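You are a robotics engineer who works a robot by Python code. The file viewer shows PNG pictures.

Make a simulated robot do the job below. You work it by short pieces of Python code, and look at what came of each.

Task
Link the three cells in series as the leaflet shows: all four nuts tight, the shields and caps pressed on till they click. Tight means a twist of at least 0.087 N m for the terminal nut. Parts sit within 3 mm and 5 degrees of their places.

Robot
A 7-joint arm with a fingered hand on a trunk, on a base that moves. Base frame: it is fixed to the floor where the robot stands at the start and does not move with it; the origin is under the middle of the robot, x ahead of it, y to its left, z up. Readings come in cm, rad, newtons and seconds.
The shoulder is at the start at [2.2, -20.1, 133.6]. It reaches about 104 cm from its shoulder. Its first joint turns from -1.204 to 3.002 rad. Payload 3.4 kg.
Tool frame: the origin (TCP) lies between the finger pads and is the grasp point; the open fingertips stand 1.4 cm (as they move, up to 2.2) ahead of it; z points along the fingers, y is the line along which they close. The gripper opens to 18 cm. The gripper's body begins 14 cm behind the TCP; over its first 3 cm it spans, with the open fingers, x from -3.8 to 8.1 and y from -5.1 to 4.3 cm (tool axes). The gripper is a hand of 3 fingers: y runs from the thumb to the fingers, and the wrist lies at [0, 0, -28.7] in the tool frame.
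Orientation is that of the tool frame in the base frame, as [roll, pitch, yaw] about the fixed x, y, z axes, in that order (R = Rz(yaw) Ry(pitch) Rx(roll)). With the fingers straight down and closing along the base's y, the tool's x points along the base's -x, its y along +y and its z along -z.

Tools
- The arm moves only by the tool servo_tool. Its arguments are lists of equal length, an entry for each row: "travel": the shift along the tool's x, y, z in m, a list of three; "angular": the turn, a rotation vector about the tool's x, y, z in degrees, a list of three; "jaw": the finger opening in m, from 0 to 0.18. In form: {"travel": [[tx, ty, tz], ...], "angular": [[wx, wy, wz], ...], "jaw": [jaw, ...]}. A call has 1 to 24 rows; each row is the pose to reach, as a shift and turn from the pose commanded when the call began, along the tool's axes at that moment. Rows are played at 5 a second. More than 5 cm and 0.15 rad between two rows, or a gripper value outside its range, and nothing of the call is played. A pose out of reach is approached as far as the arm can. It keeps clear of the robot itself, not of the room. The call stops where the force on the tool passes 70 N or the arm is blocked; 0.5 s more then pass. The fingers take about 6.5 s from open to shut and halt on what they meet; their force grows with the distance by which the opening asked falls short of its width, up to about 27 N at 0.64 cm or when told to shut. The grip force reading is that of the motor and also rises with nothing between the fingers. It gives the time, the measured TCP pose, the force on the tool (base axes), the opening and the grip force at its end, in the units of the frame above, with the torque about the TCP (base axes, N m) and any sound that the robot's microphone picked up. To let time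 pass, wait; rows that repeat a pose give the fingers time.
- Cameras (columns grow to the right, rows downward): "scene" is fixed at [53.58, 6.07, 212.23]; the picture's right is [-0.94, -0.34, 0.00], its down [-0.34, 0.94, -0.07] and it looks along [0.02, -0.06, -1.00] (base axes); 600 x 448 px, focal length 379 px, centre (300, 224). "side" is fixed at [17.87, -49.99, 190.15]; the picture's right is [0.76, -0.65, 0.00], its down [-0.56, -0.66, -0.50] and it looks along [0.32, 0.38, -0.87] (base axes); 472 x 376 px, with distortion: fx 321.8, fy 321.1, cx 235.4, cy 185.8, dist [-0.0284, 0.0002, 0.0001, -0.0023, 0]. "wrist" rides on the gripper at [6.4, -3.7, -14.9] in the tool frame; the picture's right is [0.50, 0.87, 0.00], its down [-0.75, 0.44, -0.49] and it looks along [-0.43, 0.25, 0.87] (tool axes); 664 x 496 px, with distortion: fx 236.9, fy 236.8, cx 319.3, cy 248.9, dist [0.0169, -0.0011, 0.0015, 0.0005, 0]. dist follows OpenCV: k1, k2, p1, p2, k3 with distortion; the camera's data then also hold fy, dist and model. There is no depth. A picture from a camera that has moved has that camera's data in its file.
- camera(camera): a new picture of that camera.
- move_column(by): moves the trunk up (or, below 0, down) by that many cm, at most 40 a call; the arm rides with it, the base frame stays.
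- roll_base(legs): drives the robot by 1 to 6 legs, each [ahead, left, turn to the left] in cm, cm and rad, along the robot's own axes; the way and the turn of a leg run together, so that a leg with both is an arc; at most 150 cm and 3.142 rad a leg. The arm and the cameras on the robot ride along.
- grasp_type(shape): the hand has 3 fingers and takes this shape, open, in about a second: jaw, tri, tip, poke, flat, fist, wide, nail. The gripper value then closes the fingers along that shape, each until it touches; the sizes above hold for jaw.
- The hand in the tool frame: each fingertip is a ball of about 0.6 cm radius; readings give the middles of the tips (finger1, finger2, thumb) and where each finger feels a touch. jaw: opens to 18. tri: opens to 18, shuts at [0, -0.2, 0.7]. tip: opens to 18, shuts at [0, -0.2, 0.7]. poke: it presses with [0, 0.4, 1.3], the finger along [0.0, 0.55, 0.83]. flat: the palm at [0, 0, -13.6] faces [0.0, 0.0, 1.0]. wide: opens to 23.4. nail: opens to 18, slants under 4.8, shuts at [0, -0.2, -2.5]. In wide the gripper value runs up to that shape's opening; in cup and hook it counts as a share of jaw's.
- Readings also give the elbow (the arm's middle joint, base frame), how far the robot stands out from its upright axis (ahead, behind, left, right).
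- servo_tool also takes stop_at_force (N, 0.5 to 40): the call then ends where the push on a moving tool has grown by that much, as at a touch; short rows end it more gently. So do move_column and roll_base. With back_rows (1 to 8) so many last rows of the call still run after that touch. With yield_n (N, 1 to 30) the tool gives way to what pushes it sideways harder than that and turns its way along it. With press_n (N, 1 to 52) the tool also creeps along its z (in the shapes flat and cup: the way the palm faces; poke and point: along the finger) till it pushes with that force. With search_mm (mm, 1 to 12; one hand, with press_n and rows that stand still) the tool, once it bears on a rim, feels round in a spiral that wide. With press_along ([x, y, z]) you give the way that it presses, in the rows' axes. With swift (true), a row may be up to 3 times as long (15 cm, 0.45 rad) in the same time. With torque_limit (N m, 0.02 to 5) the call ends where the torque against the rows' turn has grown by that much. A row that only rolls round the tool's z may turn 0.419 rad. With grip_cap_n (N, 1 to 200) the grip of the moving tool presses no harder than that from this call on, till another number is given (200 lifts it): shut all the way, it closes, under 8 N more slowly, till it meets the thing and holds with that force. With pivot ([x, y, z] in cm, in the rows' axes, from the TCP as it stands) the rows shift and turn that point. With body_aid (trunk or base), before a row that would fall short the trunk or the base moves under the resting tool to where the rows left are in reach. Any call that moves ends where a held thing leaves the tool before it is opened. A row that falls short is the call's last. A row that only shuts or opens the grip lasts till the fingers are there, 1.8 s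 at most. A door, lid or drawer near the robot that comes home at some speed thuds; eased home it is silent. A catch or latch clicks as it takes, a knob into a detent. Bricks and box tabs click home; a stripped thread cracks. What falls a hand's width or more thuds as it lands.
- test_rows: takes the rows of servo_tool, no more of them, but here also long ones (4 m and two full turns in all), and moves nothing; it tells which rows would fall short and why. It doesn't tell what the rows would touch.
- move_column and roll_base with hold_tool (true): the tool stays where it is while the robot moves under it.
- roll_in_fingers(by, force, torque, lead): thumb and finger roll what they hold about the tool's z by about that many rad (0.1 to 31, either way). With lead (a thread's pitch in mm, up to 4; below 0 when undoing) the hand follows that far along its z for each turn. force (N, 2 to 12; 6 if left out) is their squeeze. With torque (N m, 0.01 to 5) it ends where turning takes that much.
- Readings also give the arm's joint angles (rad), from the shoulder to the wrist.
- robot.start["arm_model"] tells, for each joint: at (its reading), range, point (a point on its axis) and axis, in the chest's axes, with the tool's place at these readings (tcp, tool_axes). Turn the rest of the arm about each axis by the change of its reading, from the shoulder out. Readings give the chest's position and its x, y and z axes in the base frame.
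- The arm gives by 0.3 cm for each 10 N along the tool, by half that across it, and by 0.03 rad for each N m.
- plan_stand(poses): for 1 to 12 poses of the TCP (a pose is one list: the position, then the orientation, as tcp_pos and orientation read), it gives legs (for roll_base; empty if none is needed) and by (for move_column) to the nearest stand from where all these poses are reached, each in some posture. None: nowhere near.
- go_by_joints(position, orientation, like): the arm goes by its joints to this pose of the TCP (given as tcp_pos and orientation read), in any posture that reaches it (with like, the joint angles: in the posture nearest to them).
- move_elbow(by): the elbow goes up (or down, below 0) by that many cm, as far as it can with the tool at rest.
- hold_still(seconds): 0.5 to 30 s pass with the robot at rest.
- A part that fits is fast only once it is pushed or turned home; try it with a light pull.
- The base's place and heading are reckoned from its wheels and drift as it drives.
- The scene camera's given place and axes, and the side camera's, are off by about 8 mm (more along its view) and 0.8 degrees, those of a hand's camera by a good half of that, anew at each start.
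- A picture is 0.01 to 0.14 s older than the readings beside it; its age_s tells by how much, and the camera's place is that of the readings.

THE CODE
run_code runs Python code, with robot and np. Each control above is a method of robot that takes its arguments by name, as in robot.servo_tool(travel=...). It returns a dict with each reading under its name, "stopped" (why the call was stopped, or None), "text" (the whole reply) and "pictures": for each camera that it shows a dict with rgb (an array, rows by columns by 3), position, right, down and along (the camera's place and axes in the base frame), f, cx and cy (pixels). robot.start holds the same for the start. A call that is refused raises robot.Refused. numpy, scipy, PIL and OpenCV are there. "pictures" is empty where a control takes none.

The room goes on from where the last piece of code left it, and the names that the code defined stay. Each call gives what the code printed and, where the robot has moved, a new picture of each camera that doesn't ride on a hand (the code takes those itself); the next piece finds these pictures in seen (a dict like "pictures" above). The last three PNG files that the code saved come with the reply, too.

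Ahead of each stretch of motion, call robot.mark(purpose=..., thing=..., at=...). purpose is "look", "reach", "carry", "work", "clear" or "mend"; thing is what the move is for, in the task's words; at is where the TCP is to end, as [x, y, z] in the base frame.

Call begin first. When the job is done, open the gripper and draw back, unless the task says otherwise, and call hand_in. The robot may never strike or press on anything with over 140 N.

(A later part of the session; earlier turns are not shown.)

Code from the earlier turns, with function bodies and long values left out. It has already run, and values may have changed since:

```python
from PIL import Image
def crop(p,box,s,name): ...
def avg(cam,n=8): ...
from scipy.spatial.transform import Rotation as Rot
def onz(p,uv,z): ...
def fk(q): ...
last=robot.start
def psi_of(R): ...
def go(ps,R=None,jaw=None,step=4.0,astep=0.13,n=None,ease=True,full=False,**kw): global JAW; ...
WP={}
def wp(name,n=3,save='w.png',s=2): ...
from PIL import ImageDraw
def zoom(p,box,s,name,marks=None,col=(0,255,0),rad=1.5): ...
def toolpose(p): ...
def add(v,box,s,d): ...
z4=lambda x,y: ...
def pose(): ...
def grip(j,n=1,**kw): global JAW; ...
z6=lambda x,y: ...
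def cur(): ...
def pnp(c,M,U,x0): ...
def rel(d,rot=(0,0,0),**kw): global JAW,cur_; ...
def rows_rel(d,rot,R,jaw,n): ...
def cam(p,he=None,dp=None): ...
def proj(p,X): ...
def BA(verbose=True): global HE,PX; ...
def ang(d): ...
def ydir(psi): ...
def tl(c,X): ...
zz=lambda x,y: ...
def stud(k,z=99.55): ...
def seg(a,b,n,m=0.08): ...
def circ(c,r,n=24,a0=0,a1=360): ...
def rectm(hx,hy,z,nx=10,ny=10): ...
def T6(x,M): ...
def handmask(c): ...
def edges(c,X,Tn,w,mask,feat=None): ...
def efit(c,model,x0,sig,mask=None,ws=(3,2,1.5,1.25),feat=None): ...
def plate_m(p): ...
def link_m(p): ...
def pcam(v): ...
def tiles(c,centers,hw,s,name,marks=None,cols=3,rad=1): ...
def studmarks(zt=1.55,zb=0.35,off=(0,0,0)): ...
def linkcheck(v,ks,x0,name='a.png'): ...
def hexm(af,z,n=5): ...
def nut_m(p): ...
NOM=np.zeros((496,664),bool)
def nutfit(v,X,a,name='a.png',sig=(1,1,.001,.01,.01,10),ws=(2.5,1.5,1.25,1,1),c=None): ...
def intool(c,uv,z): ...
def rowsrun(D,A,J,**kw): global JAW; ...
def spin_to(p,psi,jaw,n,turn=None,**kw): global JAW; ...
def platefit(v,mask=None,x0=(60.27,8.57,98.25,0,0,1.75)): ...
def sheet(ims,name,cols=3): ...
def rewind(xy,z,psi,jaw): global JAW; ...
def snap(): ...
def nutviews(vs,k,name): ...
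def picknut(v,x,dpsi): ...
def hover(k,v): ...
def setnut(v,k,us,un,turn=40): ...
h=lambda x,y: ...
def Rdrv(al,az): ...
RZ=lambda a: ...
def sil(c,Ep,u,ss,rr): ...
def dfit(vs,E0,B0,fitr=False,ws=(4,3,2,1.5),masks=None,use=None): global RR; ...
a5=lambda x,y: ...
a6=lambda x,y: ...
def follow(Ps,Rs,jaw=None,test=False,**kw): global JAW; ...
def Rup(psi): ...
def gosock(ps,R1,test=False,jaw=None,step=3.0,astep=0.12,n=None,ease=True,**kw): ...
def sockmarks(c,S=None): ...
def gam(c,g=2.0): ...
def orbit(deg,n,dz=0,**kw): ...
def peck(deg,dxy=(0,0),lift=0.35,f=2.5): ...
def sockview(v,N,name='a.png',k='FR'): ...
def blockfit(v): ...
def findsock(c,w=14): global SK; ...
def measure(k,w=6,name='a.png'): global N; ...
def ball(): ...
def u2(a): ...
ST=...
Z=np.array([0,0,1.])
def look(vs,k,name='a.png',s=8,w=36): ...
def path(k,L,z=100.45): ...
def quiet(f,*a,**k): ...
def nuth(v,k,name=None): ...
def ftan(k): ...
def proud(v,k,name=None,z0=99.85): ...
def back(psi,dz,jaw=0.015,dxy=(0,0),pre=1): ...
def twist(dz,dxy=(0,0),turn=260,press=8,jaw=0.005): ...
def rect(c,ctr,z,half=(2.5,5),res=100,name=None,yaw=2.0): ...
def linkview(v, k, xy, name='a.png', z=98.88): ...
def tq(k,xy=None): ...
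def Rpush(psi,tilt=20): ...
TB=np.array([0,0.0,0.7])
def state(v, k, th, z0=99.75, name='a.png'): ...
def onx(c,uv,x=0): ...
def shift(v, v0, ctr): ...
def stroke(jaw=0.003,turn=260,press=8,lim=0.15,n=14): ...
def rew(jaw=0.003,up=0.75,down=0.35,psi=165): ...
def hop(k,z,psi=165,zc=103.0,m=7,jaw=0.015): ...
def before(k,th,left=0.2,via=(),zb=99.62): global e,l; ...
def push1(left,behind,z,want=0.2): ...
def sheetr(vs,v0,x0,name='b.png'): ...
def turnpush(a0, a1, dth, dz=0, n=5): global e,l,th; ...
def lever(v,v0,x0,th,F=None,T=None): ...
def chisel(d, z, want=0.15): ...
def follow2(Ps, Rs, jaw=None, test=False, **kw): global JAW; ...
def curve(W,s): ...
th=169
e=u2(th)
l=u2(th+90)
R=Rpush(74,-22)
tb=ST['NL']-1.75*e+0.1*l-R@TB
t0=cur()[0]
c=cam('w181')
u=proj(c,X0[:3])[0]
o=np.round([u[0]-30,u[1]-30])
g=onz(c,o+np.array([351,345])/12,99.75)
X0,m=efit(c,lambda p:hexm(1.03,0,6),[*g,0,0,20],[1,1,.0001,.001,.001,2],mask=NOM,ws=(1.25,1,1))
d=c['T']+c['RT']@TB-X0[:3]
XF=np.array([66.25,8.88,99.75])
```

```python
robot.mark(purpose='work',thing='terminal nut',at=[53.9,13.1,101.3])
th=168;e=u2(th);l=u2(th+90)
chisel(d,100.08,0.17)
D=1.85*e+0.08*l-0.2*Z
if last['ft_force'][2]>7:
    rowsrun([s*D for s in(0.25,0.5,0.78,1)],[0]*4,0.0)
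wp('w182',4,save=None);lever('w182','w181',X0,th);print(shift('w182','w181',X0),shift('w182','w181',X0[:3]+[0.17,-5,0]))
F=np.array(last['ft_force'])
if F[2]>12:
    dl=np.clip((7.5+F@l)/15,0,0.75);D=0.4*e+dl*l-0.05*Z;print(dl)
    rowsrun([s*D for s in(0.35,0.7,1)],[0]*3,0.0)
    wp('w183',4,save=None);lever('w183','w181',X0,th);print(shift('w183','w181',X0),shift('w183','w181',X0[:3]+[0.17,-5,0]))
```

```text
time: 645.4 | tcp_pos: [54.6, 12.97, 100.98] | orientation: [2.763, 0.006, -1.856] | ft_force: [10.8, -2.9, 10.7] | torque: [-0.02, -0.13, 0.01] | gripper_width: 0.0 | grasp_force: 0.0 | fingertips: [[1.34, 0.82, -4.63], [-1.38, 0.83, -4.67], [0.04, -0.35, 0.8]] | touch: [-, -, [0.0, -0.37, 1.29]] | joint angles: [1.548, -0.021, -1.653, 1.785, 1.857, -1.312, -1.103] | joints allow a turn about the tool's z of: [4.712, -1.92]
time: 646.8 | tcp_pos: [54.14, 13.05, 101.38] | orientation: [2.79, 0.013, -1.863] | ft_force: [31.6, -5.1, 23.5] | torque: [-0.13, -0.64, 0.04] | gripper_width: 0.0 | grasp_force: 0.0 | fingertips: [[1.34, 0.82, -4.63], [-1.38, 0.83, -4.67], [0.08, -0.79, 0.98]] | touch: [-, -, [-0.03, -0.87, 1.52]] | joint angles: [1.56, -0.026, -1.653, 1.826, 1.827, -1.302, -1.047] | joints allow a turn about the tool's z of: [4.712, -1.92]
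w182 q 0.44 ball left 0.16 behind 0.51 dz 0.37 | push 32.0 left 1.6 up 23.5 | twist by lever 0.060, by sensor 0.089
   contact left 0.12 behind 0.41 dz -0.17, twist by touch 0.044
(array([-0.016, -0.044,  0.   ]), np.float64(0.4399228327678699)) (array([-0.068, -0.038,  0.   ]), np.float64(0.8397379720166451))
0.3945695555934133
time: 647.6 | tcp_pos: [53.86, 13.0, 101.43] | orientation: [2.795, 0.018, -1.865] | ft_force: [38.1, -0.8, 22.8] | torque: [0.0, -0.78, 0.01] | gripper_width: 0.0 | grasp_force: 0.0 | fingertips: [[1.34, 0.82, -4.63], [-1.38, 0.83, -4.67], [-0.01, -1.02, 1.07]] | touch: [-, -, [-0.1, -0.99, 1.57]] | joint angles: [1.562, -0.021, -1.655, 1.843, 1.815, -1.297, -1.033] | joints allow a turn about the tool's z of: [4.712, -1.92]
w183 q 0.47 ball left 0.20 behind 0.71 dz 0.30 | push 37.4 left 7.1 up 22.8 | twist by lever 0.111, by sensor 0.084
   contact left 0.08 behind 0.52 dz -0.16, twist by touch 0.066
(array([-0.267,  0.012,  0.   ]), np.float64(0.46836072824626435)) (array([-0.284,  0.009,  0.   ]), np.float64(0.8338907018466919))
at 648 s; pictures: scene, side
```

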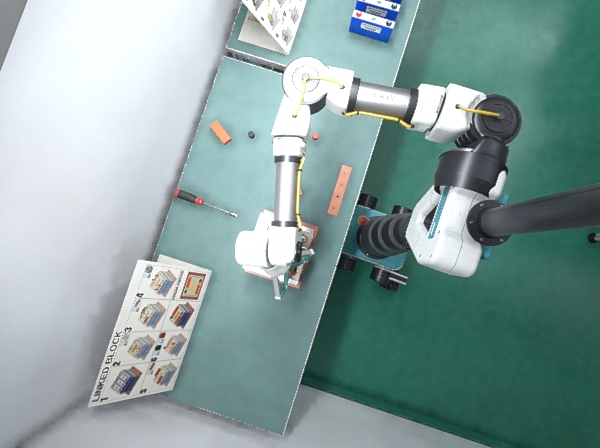

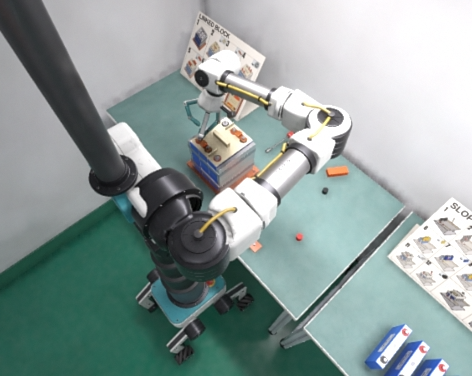

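```python
robot.mark(purpose="work",thing="near left terminal nut",at=[53.9,12.7,101.4])
rowsrun([0.15*l,0.3*l],[0]*2,0.0)
wp('w184',4,save='w.png');lever('w184','w181',X0,th)
```

```text
time: 648.5 | tcp_pos: [53.97, 13.12, 101.28] | orientation: [2.797, 0.026, -1.865] | ft_force: [37.4, 4.3, 21.4] | torque: [0.08, -0.77, 0.07] | gripper_width: 0.0 | grasp_force: 0.1 | fingertips: [[1.34, 0.82, -4.63], [-1.38, 0.83, -4.67], [-0.02, -1.0, 0.93]] | touch: [-, -, [-0.04, -1.13, 1.48]] | joint angles: [1.564, -0.01, -1.655, 1.861, 1.808, -1.288, -1.028] | joints allow a turn about the tool's z of: [4.712, -1.92]
w184 q 0.41 ball left 0.23 behind 0.57 dz 0.36 | push 35.7 left 12.0 up 21.4 | twist by lever 0.143, by sensor 0.139
   contact left 0.17 behind 0.52 dz -0.20, twist by touch 0.123
at 649 s; pictures: scene, side, w.png
```

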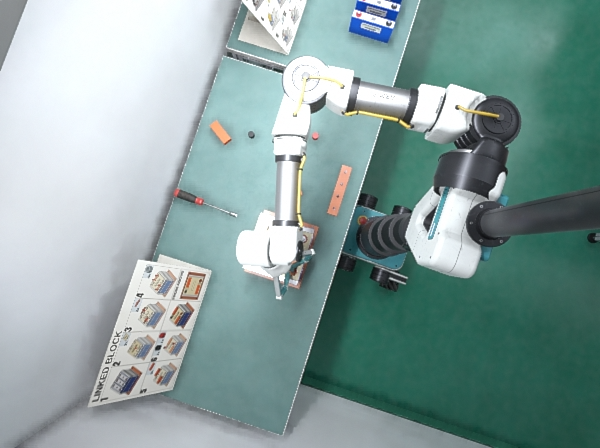

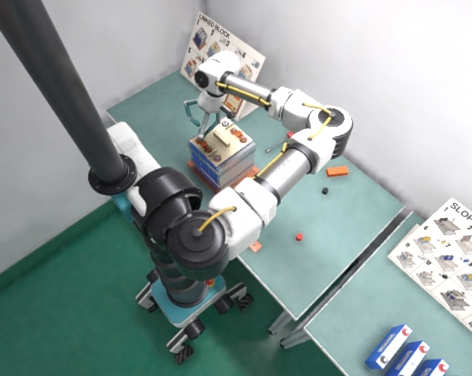

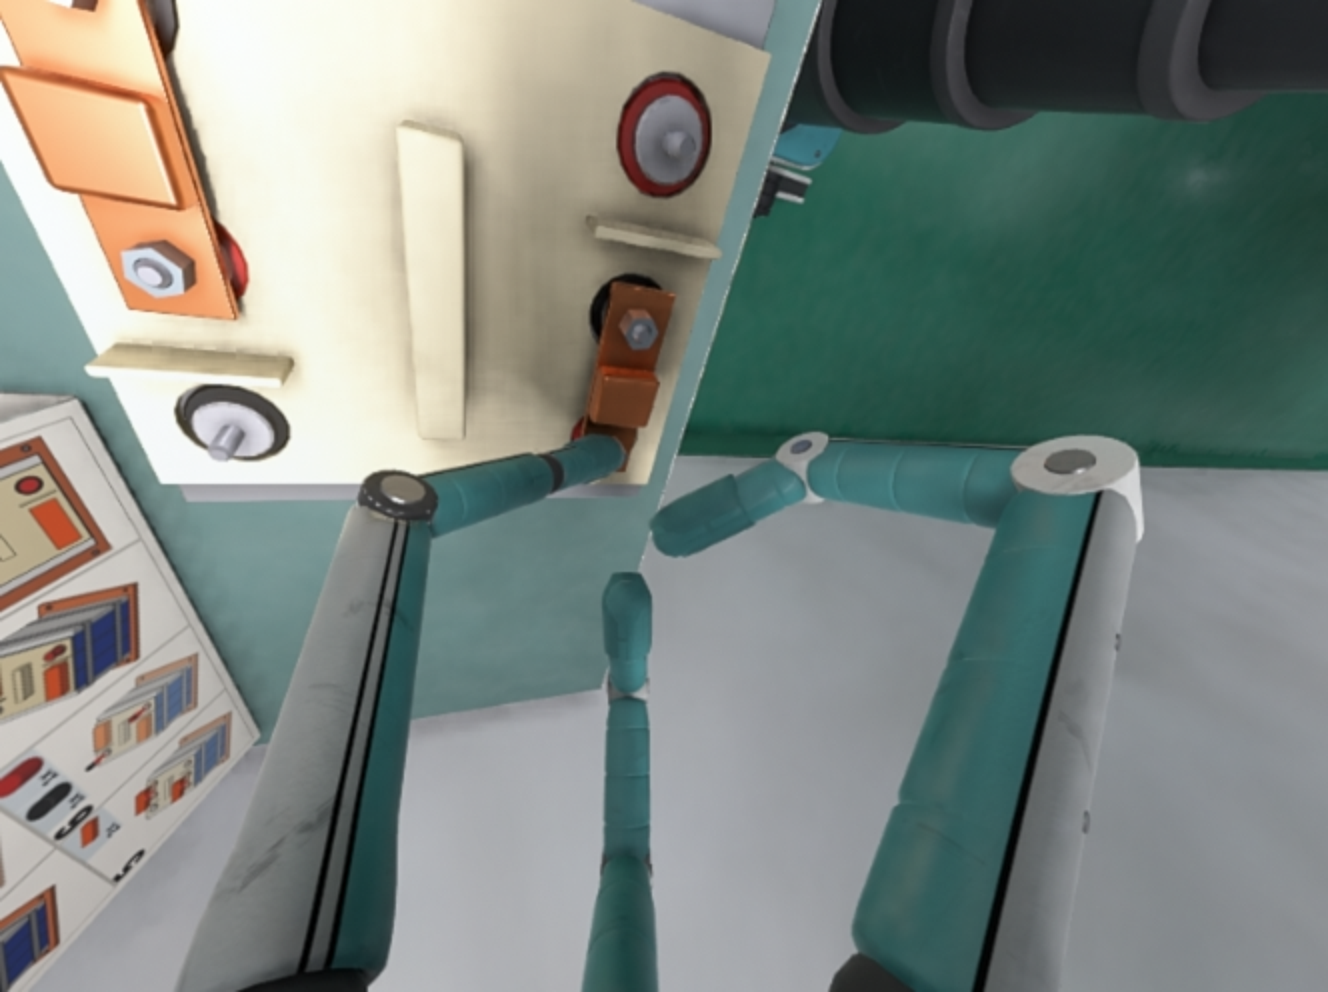

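```python
robot.mark(purpose="clear",thing="near left terminal nut",at=[55.3,12.5,103])
u=-(2.65*e+1.0*l)-1.85*e+0.3*l
rowsrun([s*u+z*Z-w*l for s,z,w in((.15,0,.15),(.4,0,.2),(.65,.15,.15),(.88,.45,.05),(1,1.2,0),(1.05,2.4,0),(1.08,3.2,0))],[0]*7,0.0)
wp('w185',4,save='w.png')
```

```text
time: 650.5 | tcp_pos: [56.54, 12.47, 103.28] | orientation: [2.756, 0.002, -1.851] | ft_force: [1.1, -0.1, -0.8] | torque: [0.02, 0.0, -0.02] | gripper_width: 0.0 | grasp_force: 0.0 | fingertips: [[1.34, 0.82, -4.63], [-1.38, 0.83, -4.67], [0.01, 0.03, 0.74]] | joint angles: [1.562, -0.007, -1.613, 1.737, 1.899, -1.368, -1.157] | joints allow a turn about the tool's z of: [4.712, -1.745]
at 650 s; pictures: scene, side, w.png
```

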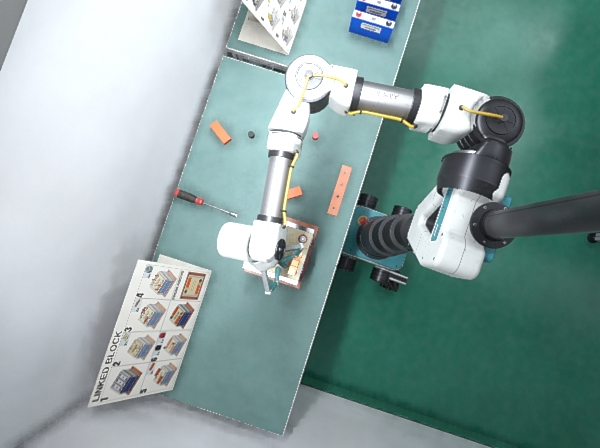

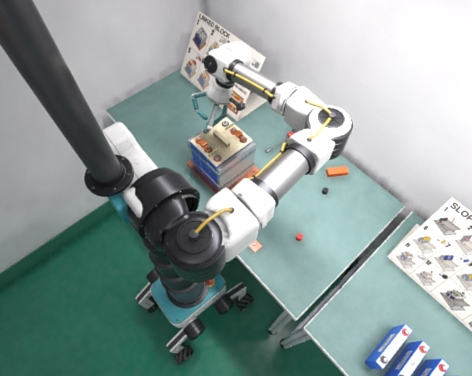

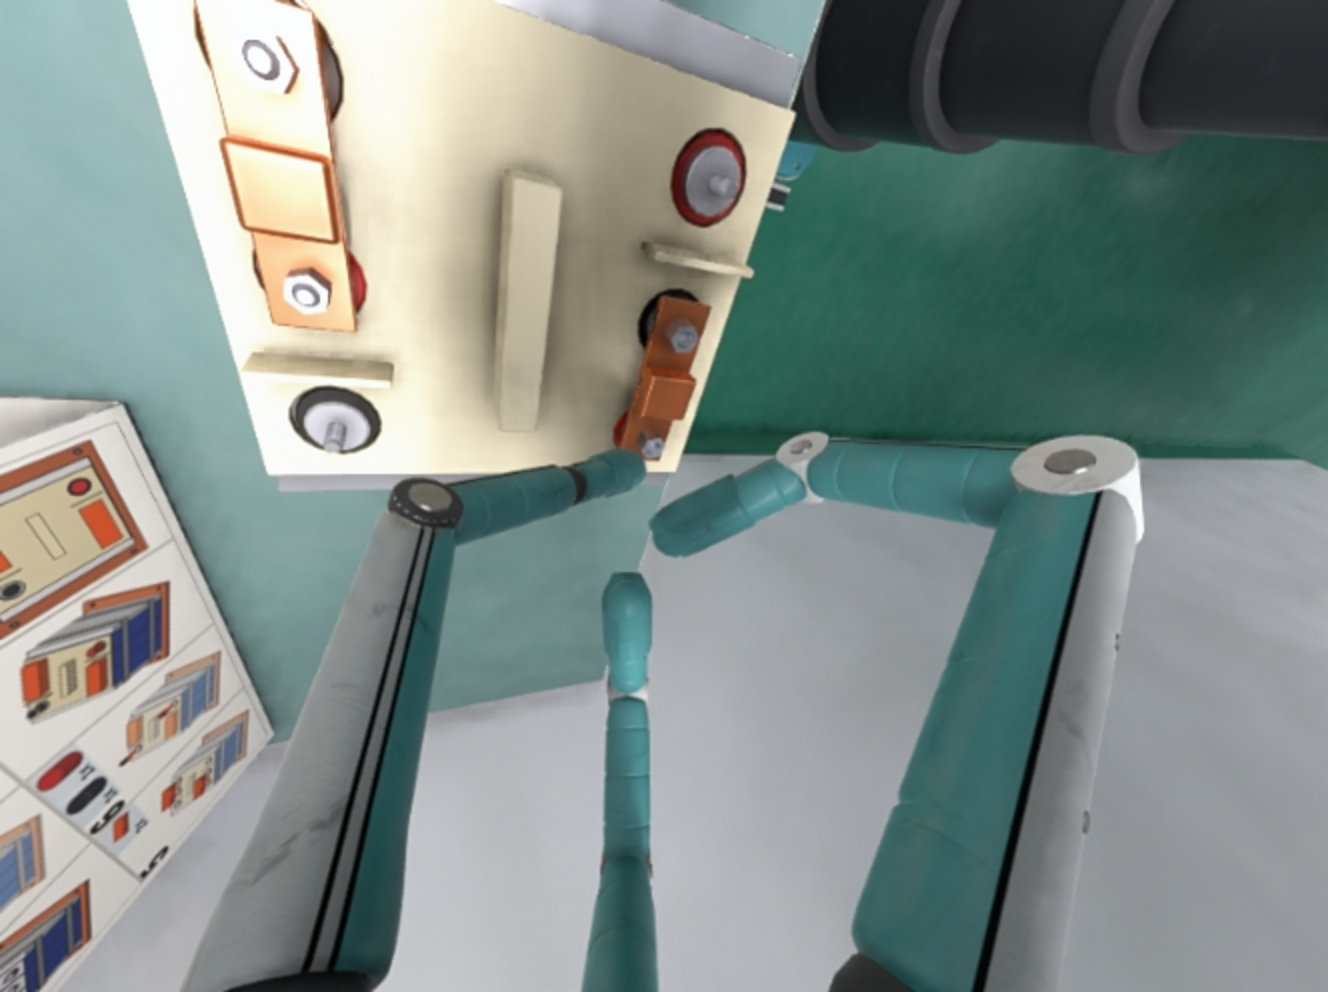

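```python
print(proud('w185','NL','a.png',99.75))
```

```text
w185 NL nut [53.89 13.28] in tool [-0.05  1.19  4.23] stud proud 0.020 turn 21.2 sc 0.36
(array([53.893, 13.279, 99.75 , -0.   , -0.   , 21.228]), np.float64(0.020423712420876084))
at 650 s; pictures: a.png
```

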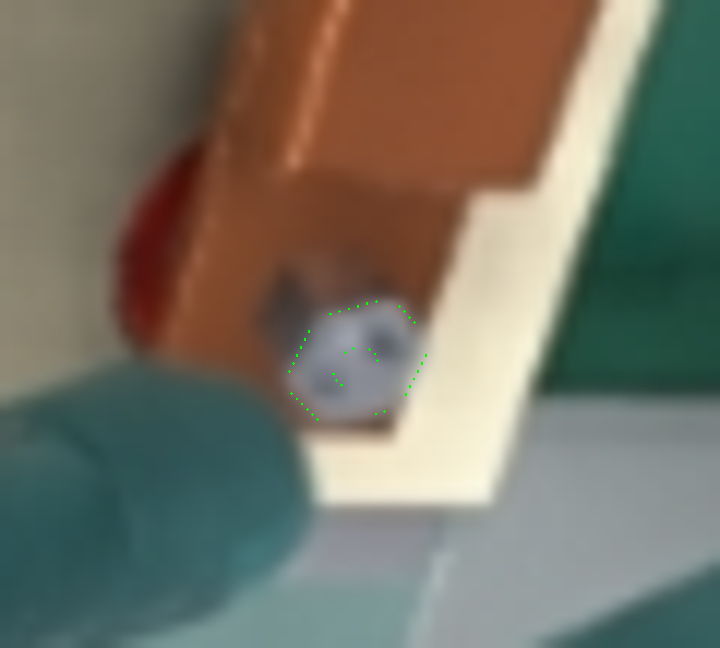

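```python
def vis(P,k=12,margin=30):
    out=[]
    for v in WP:
        c=cam(v)
        d=np.array(P)-c['position'];dep=d@c['along']
        if dep<3: continue
        u=proj(c,P)[0]
        if margin<u[0]<664-margin and margin<u[1]<496-margin and np.linalg.norm(d)/dep<2.0: out.append((round(dep,1),v,u.round(),(-d/np.linalg.norm(d)).round(2)))
    out.sort(key=lambda a:a[0]);return out[:k]
for nm,P in (('sh1',(64.3,-10.3,82)),('sh2',(94.3,-22.5,82)),('red',(62.4,-32.6,81.5)),('blk',(83.9,-25.7,81.5))):
    print(nm)
    for o in vis(P): print('  ',o)
def sheet(vs,P,w=7,name='a.png',size=440,cols=3):
    W=Image.new('RGB',(size*cols,size*((len(vs)+cols-1)//cols)))
    for i,v in enumerate(vs):
        c=cam(v);u=proj(c,P)[0];dep=(np.array(P)-c['position'])@c['along'];h=w*237/dep
        im=Image.fromarray(c['rgb']).crop([int(u[0]-h),int(u[1]-h),int(u[0]+h),int(u[1]+h)]).resize((size,size),Image.BICUBIC);ImageDraw.Draw(im).text((4,4),v,fill=(255,255,0))
        W.paste(im,(i%cols*size,i//cols*size))
    W.save(name)
sheet([o[1] for o in vis((64.3,-10.3,82),12)],(64.3,-10.3,81.5),cols=4,size=400)
```

```text
sh1
   (np.float64(13.4), 'w45', array([421.,  38.]), array([0.34, 0.07, 0.94]))
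   (np.float64(24.5), 'w118', array([331.,  31.]), array([0.34, 0.14, 0.93]))
   (np.float64(25.6), 'w31', array([452., 455.]), array([-0.62, -0.72,  0.31]))
   (np.float64(25.6), 'w32', array([453., 455.]), array([-0.62, -0.72,  0.31]))
   (np.float64(25.9), 'w59', array([286.,  47.]), array([ 0.09, -0.9 ,  0.44]))
   (np.float64(26.0), 'w35', array([218.,  99.]), array([-0.15,  0.31,  0.94]))
   (np.float64(26.5), 'w30', array([449., 442.]), array([-0.61, -0.72,  0.34]))
   (np.float64(26.7), 'w86', array([344.,  50.]), array([0.06, 0.18, 0.98]))
   (np.float64(27.2), 'w60', array([254.,  72.]), array([ 0.18, -0.23,  0.96]))
   (np.float64(27.4), 'w79', array([230.,  77.]), array([-0.09,  0.29,  0.95]))
   (np.float64(27.4), 'w94', array([253.,  70.]), array([-0.1 ,  0.23,  0.97]))
   (np.float64(27.6), 'w20', array([204.,  86.]), array([-0.12,  0.33,  0.94]))
sh2
   (np.float64(18.2), 'w16', array([ 52., 272.]), array([-0.58,  0.6 ,  0.55]))
   (np.float64(18.3), 'w15', array([ 53., 271.]), array([-0.58,  0.6 ,  0.55]))
   (np.float64(21.7), 'w17', array([ 94., 246.]), array([-0.53,  0.56,  0.63]))
   (np.float64(24.1), 'w14', array([116., 239.]), array([-0.5 ,  0.54,  0.67]))
   (np.float64(31.7), 'w58', array([409., 294.]), array([-0.78, -0.54,  0.31]))
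   (np.float64(32.1), 'w57', array([404., 295.]), array([-0.78, -0.53,  0.33]))
   (np.float64(32.3), 'w94', array([ 30., 157.]), array([-0.64,  0.39,  0.66]))
   (np.float64(34.1), 'w59', array([381., 296.]), array([-0.75, -0.51,  0.41]))
   (np.float64(34.8), 'w44', array([ 52., 183.]), array([-0.64,  0.39,  0.66]))
   (np.float64(35.7), 'w35', array([ 69., 250.]), array([-0.68,  0.44,  0.6 ]))
   (np.float64(35.9), 'w20', array([ 51., 233.]), array([-0.64,  0.45,  0.63]))
   (np.float64(36.0), 'w21', array([ 50., 231.]), array([-0.64,  0.45,  0.63]))
red
   (np.float64(9.3), 'w58', array([88., 56.]), array([ 0.33, -0.56,  0.76]))
   (np.float64(9.7), 'w57', array([84., 66.]), array([ 0.32, -0.54,  0.78]))
   (np.float64(11.8), 'w59', array([ 74., 112.]), array([ 0.27, -0.46,  0.85]))
   (np.float64(16.4), 'w56', array([165., 103.]), array([ 0.17, -0.65,  0.74]))
   (np.float64(20.5), 'w31', array([259., 386.]), array([-0.85, -0.16,  0.49]))
   (np.float64(20.5), 'w32', array([258., 386.]), array([-0.85, -0.16,  0.49]))
   (np.float64(21.4), 'w30', array([263., 373.]), array([-0.83, -0.16,  0.53]))
   (np.float64(22.6), 'w33', array([263., 360.]), array([-0.81, -0.15,  0.56]))
   (np.float64(23.5), 'w55', array([139., 177.]), array([ 0.01, -0.01,  1.  ]))
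   (np.float64(25.8), 'w48', array([300., 325.]), array([-0.65, -0.35,  0.67]))
   (np.float64(26.1), 'w24', array([298., 380.]), array([-0.71, -0.47,  0.52]))
   (np.float64(26.8), 'w60', array([ 93., 190.]), array([0.21, 0.38, 0.9 ]))
blk
   (np.float64(19.0), 'w14', array([ 51., 114.]), array([-0.18,  0.67,  0.72]))
   (np.float64(24.7), 'w58', array([367., 265.]), array([-0.66, -0.61,  0.45]))
   (np.float64(25.0), 'w57', array([361., 265.]), array([-0.65, -0.6 ,  0.47]))
   (np.float64(27.1), 'w59', array([336., 269.]), array([-0.61, -0.56,  0.56]))
   (np.float64(27.5), 'w93', array([43., 45.]), array([-0.47,  0.49,  0.74]))
   (np.float64(28.1), 'w94', array([39., 74.]), array([-0.48,  0.49,  0.72]))
   (np.float64(30.2), 'w129', array([623., 105.]), array([-0.19,  0.7 ,  0.68]))
   (np.float64(30.3), 'w91', array([582., 102.]), array([-0.2 ,  0.65,  0.73]))
   (np.float64(30.4), 'w44', array([ 53., 106.]), array([-0.48,  0.49,  0.73]))
   (np.float64(30.4), 'w127', array([621., 108.]), array([-0.19,  0.7 ,  0.69]))
   (np.float64(30.4), 'w128', array([622., 106.]), array([-0.19,  0.7 ,  0.69]))
   (np.float64(30.8), 'w126', array([617., 109.]), array([-0.19,  0.7 ,  0.69]))
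at 650 s; pictures: a.png
```

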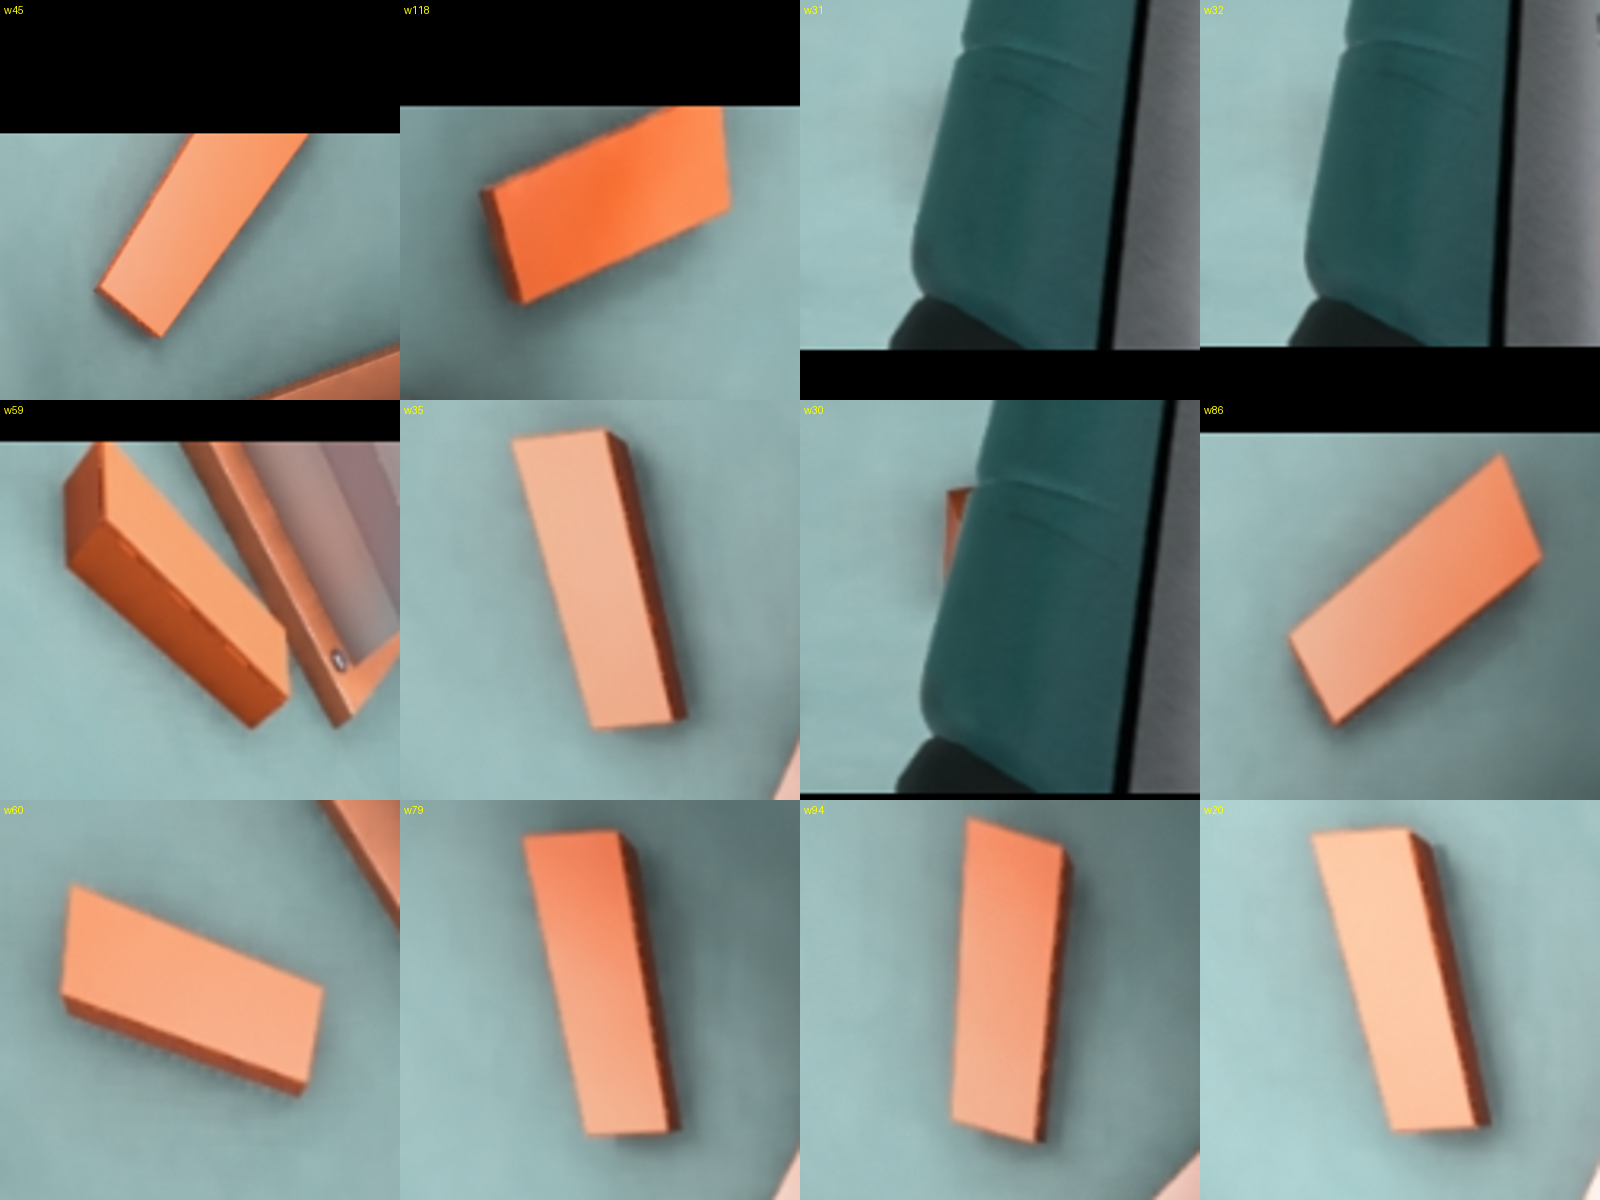

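```python
def unsheet(v,P,xy,w=7,size=400):
    c=cam(v);u=proj(c,P)[0];dep=(np.array(P)-c['position'])@c['along'];h=w*237/dep
    b=[int(u[0]-h),int(u[1]-h),int(u[0]+h),int(u[1]+h)]
    return (b[0]+(xy[0]%size)/size*(b[2]-b[0]),b[1]+(xy[1]%size)/size*(b[3]-b[1]))
P=(64.3,-10.3,81.5)
for v,pts in (('w60',[(70,883),(324,988),(306,1082),(62,992)]),('w79',[(523,836),(618,828),(667,1131),(586,1136)]),('w86',[(1502,453),(1542,557),(1336,724),(1290,635)]),('w59',[(105,517),(289,693)])):
    print(v,[onz(cam(v),unsheet(v,P,p),82.0)[:2].round(2) for p in pts])
print([onz(cam('w59'),unsheet('w59',P,p),80.08)[:2].round(2) for p in [(67,566),(252,729)]])
```

```text
w60 [array([ 59.89, -11.6 ]), array([66.49, -6.6 ]), array([68.23, -9.03]), array([ 61.72, -13.94])]
w79 [array([ 61.75, -13.93]), array([ 59.87, -11.58]), array([66.51, -6.64]), array([68.36, -9.  ])]
w86 [array([ 61.56, -13.96]), array([ 59.77, -11.59]), array([66.27, -6.6 ]), array([68.06, -9.03])]
w59 [array([ 61.64, -14.01]), array([68.07, -8.81])]
[array([ 61.68, -14.09]), array([68.22, -9.11])]
at 650 s; pictures: none, as the robot has not moved
```

```python
def boxm(c,x0,dims=None):
    d=Rot.from_euler('xyz',x0[3:6],degrees=True).inv().apply(c['position']-np.array(x0[:3]))
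    def m(p):
        a,b,h=p if dims is None else dims
        M=[rectm(a,b,0,16,7)]
        for sx in(1,-1):
            if (sx*d[0]-4.15)/d[2]>0.15: M.append(seg((sx*a,-b,-h),(sx*a,b,-h),7))
            if (sx*d[1]-1.5)/d[2]>0.15: M.append(seg((-a,sx*b,-h),(a,sx*b,-h),16))
        return np.vstack(M)
    return m
for v in ('w59','w60','w79','w35','w20','w94','w86','w45'):
    c=cam(v);x0=[64.05,-10.3,82.0,0,0,37,4.14,1.5,1.9]
    print(v,end=' ');x,m=efit(c,boxm(c,x0),x0,[1,1,.001,.001,.001,5,.3,.3,.3],mask=NOM)
sheet(['w16','w17','w14','w58','w59','w35'],(94.3,-22.5,81.5),cols=3,size=400,name='a.png')
sheet(['w58','w57','w59','w56','w31','w55'],(62.4,-32.6,81),w=3,cols=3,size=400,name='b.png')
sheet(['w14','w58','w57','w59','w129','w60'],(83.9,-25.7,81),w=3,cols=3,size=400,name='c.png')
```

```text
w59 fit [ 64.046 -10.225  82.      0.     -0.     37.105   4.178   1.57    2.024] n 65 med 0.06
w60 fit [ 64.102 -10.31   82.     -0.     -0.     37.108   4.115   1.512   2.117] n 62 med 0.05
w79 fit [ 64.129 -10.285  82.      0.     -0.     37.064   4.106   1.511   2.123] n 62 med 0.05
w35 fit [ 64.017 -10.314  82.      0.      0.     36.782   4.099   1.507   2.156] n 62 med 0.05
w20 fit [ 64.    -10.313  82.      0.      0.     36.715   4.098   1.516   2.096] n 62 med 0.07
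w94 fit [ 64.032 -10.318  82.      0.     -0.     37.126   4.109   1.512   0.013] n 62 med 0.05
w86 fit [ 63.931 -10.294  82.     -0.      0.     37.129   4.112   1.513   1.9  ] n 46 med 0.06
w45 fit [ 64.036 -10.345  82.      0.      0.     36.82    4.137   1.506   1.9  ] n 27 med 0.04
at 650 s; pictures: a.png, b.png, c.png
```

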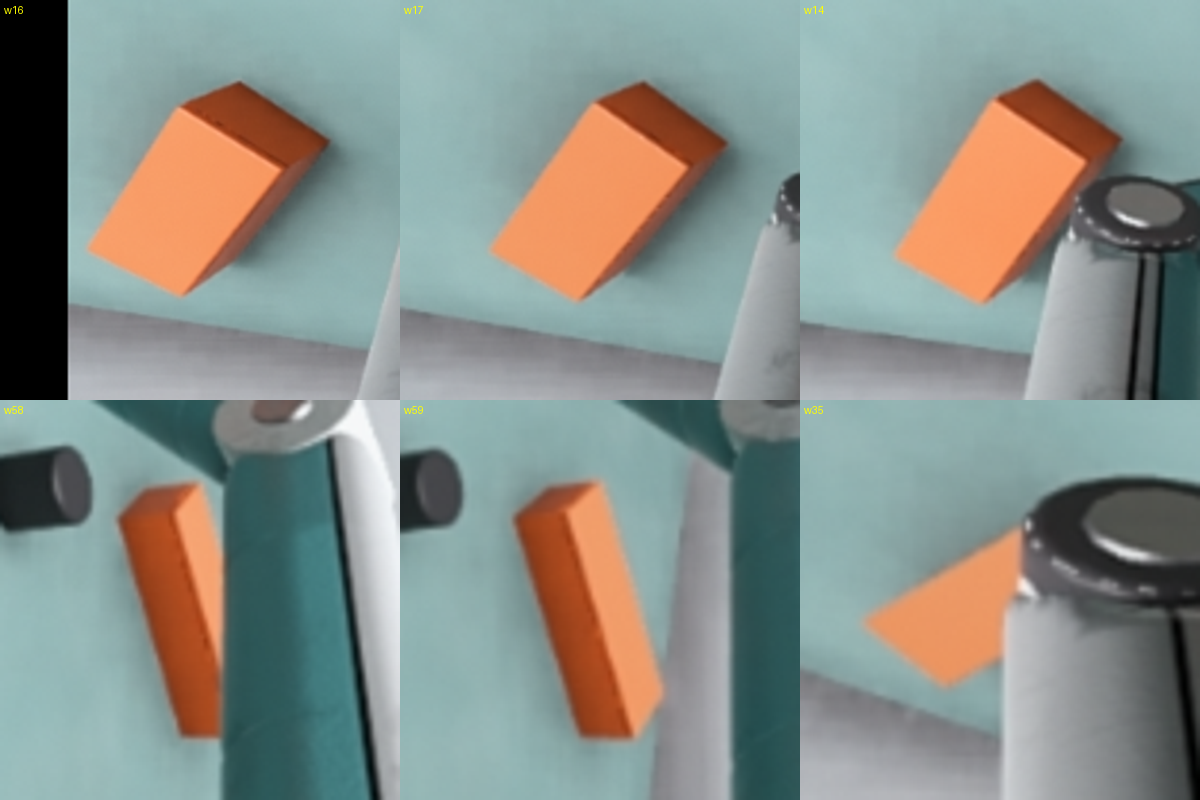

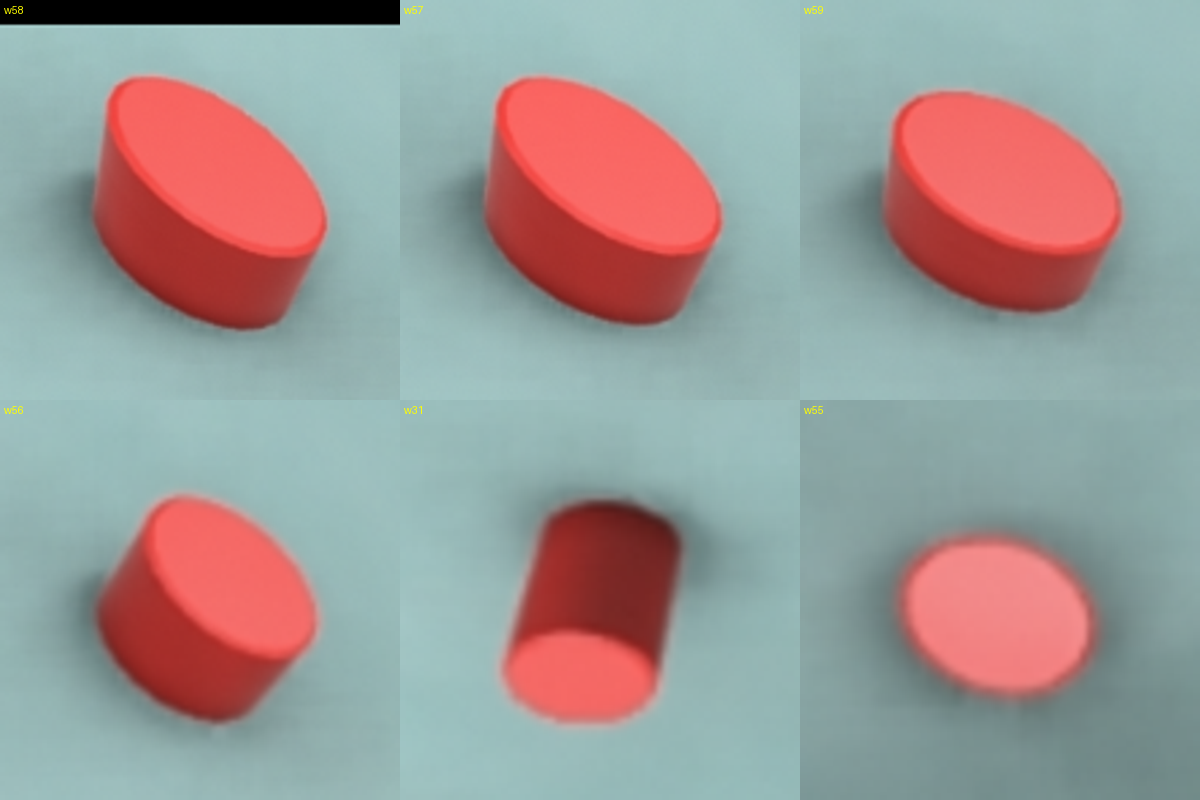

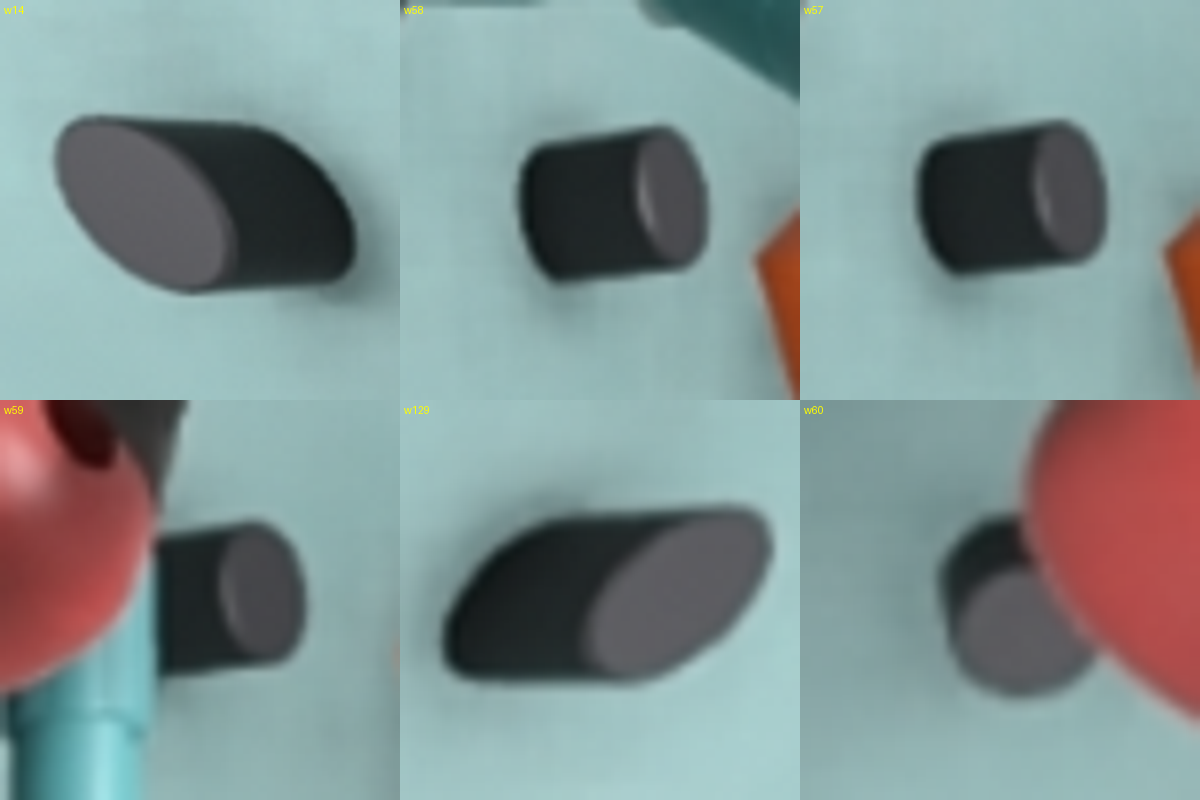

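```python
def cylm(c,x0,dims=None):
    d=Rot.from_euler('xyz',x0[3:6],degrees=True).inv().apply(c['position']-np.array(x0[:3]));az=np.degrees(np.arctan2(d[1],d[0]));hd=np.hypot(d[0],d[1])
    def m(p):
        r,h=p if dims is None else dims
        if hd<1.5: return circ((0,0,-0.05),r,32)
        b=np.degrees(np.arccos(1.1/hd))
        M=[circ((0,0,-0.04),r-0.03,20,az+b,az+360-b),circ((0,0,-h),r,16,az-b+8,az+b)]
        for s in(1,-1): M.append(seg(r*u2(az+s*b),r*u2(az+s*b)-h*Z,6,.15))
        return np.vstack(M)
    return m
def fitrep(c,mk,x0,sig,dims=None,mask=None,ws=((5,3,2),(2,1.5,1.25))):
    mask=NOM if mask is None else mask
    x=np.array(x0,float)
    for w in ws: x,m=quiet(efit,c,mk(c,x,dims),x,sig,mask=mask,ws=w)
    return x,m
for v in ('w58','w57','w59','w56','w31','w55'):
    x,m=fitrep(cam(v),cylm,[62.4,-32.6,82.05,0,0,0,1.1,2.0],[1,1,.001,.001,.001,.001,.3,.3]);print(v,x.round(2),len(m))
for v in ('w14','w58','w57','w129'):
    x,m=fitrep(cam(v),cylm,[83.9,-25.7,82.05,0,0,0,1.1,2.0],[1,1,.001,.001,.001,.001,.3,.3]);print(v,x.round(2),len(m))
for v in ('w16','w17','w59'):
    x,m=fitrep(cam(v),boxm,[94.3,-22.5,82.1,0,0,-32,4.1,1.5,2.05],[1,1,.001,.001,.001,5,.3,.3,.3]);print(v,x.round(2),len(m))
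for v in ('w16','w17','w59'):
    x,m=fitrep(cam(v),boxm,[94.3,-22.5,82.1,0,0,-32,4.1,1.5,2.05],[1,1,1,.001,.001,5,.001,.001,.3]);print(v,x.round(2),len(m))
for v in ('w59','w60','w79'):
    x,m=fitrep(cam(v),boxm,[64.05,-10.3,82.0,0,0,37,4.1,1.5,2.05],[1,1,1,.001,.001,5,.001,.001,.3]);print(v,x.round(2),len(m))
S2=avg('scene',6);D2=avg('side',6)
crop(S2,(150,60,380,300),5,'a.png');crop(D2,(200,60,420,280),5,'b.png')
```

```text
w58 [ 62.6  -32.64  82.05  -0.    -0.     0.     1.09   2.09] 48
w57 [ 62.54 -32.67  82.05  -0.    -0.     0.     1.09   2.1 ] 47
w59 [ 62.48 -32.63  82.05  -0.     0.     0.     1.1    2.12] 48
w56 [ 62.55 -32.64  82.05  -0.    -0.     0.     1.09   2.12] 48
w31 [ 62.64 -32.63  82.05   0.    -0.     0.     1.08   2.13] 48
w55 [ 62.57 -32.73  82.05   0.     0.     0.     1.04   2.  ] 32
w14 [ 83.93 -25.58  82.05   0.    -0.    -0.     1.08   2.1 ] 48
w58 [ 84.13 -25.52  82.05   0.    -0.    -0.     1.07   2.1 ] 48
w57 [ 84.1  -25.46  82.05   0.     0.     0.     1.08   2.1 ] 48
w129 [ 83.94 -25.63  82.05   0.     0.    -0.     1.08   2.08] 48
w16 [ 94.31 -22.59  82.1    0.    -0.   -31.77   4.11   1.51   2.04] 68
w17 [ 94.35 -22.57  82.1    0.    -0.   -31.7    4.11   1.51   2.04] 68
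w59 [ 94.4  -22.62  82.1    0.    -0.   -31.47   4.15   1.6    1.99] 68
w16 [ 94.23 -22.5   82.18   0.     0.   -31.77   4.1    1.5    2.03] 68
w17 [ 94.28 -22.49  82.19   0.     0.   -31.7    4.1    1.5    2.03] 68
w59 [ 94.   -22.92  82.32   0.     0.   -31.44   4.1    1.5    1.98] 68
w59 [ 64.15 -10.97  82.36   0.     0.    37.15   4.1    1.5    1.99] 65
w60 [ 64.13 -10.35  82.16   0.    -0.    37.11   4.1    1.5    0.02] 62
w79 [ 64.12 -10.26  82.08  -0.    -0.    37.11   4.1    1.5    0.03] 62
at 650 s; pictures: a.png, b.png
```

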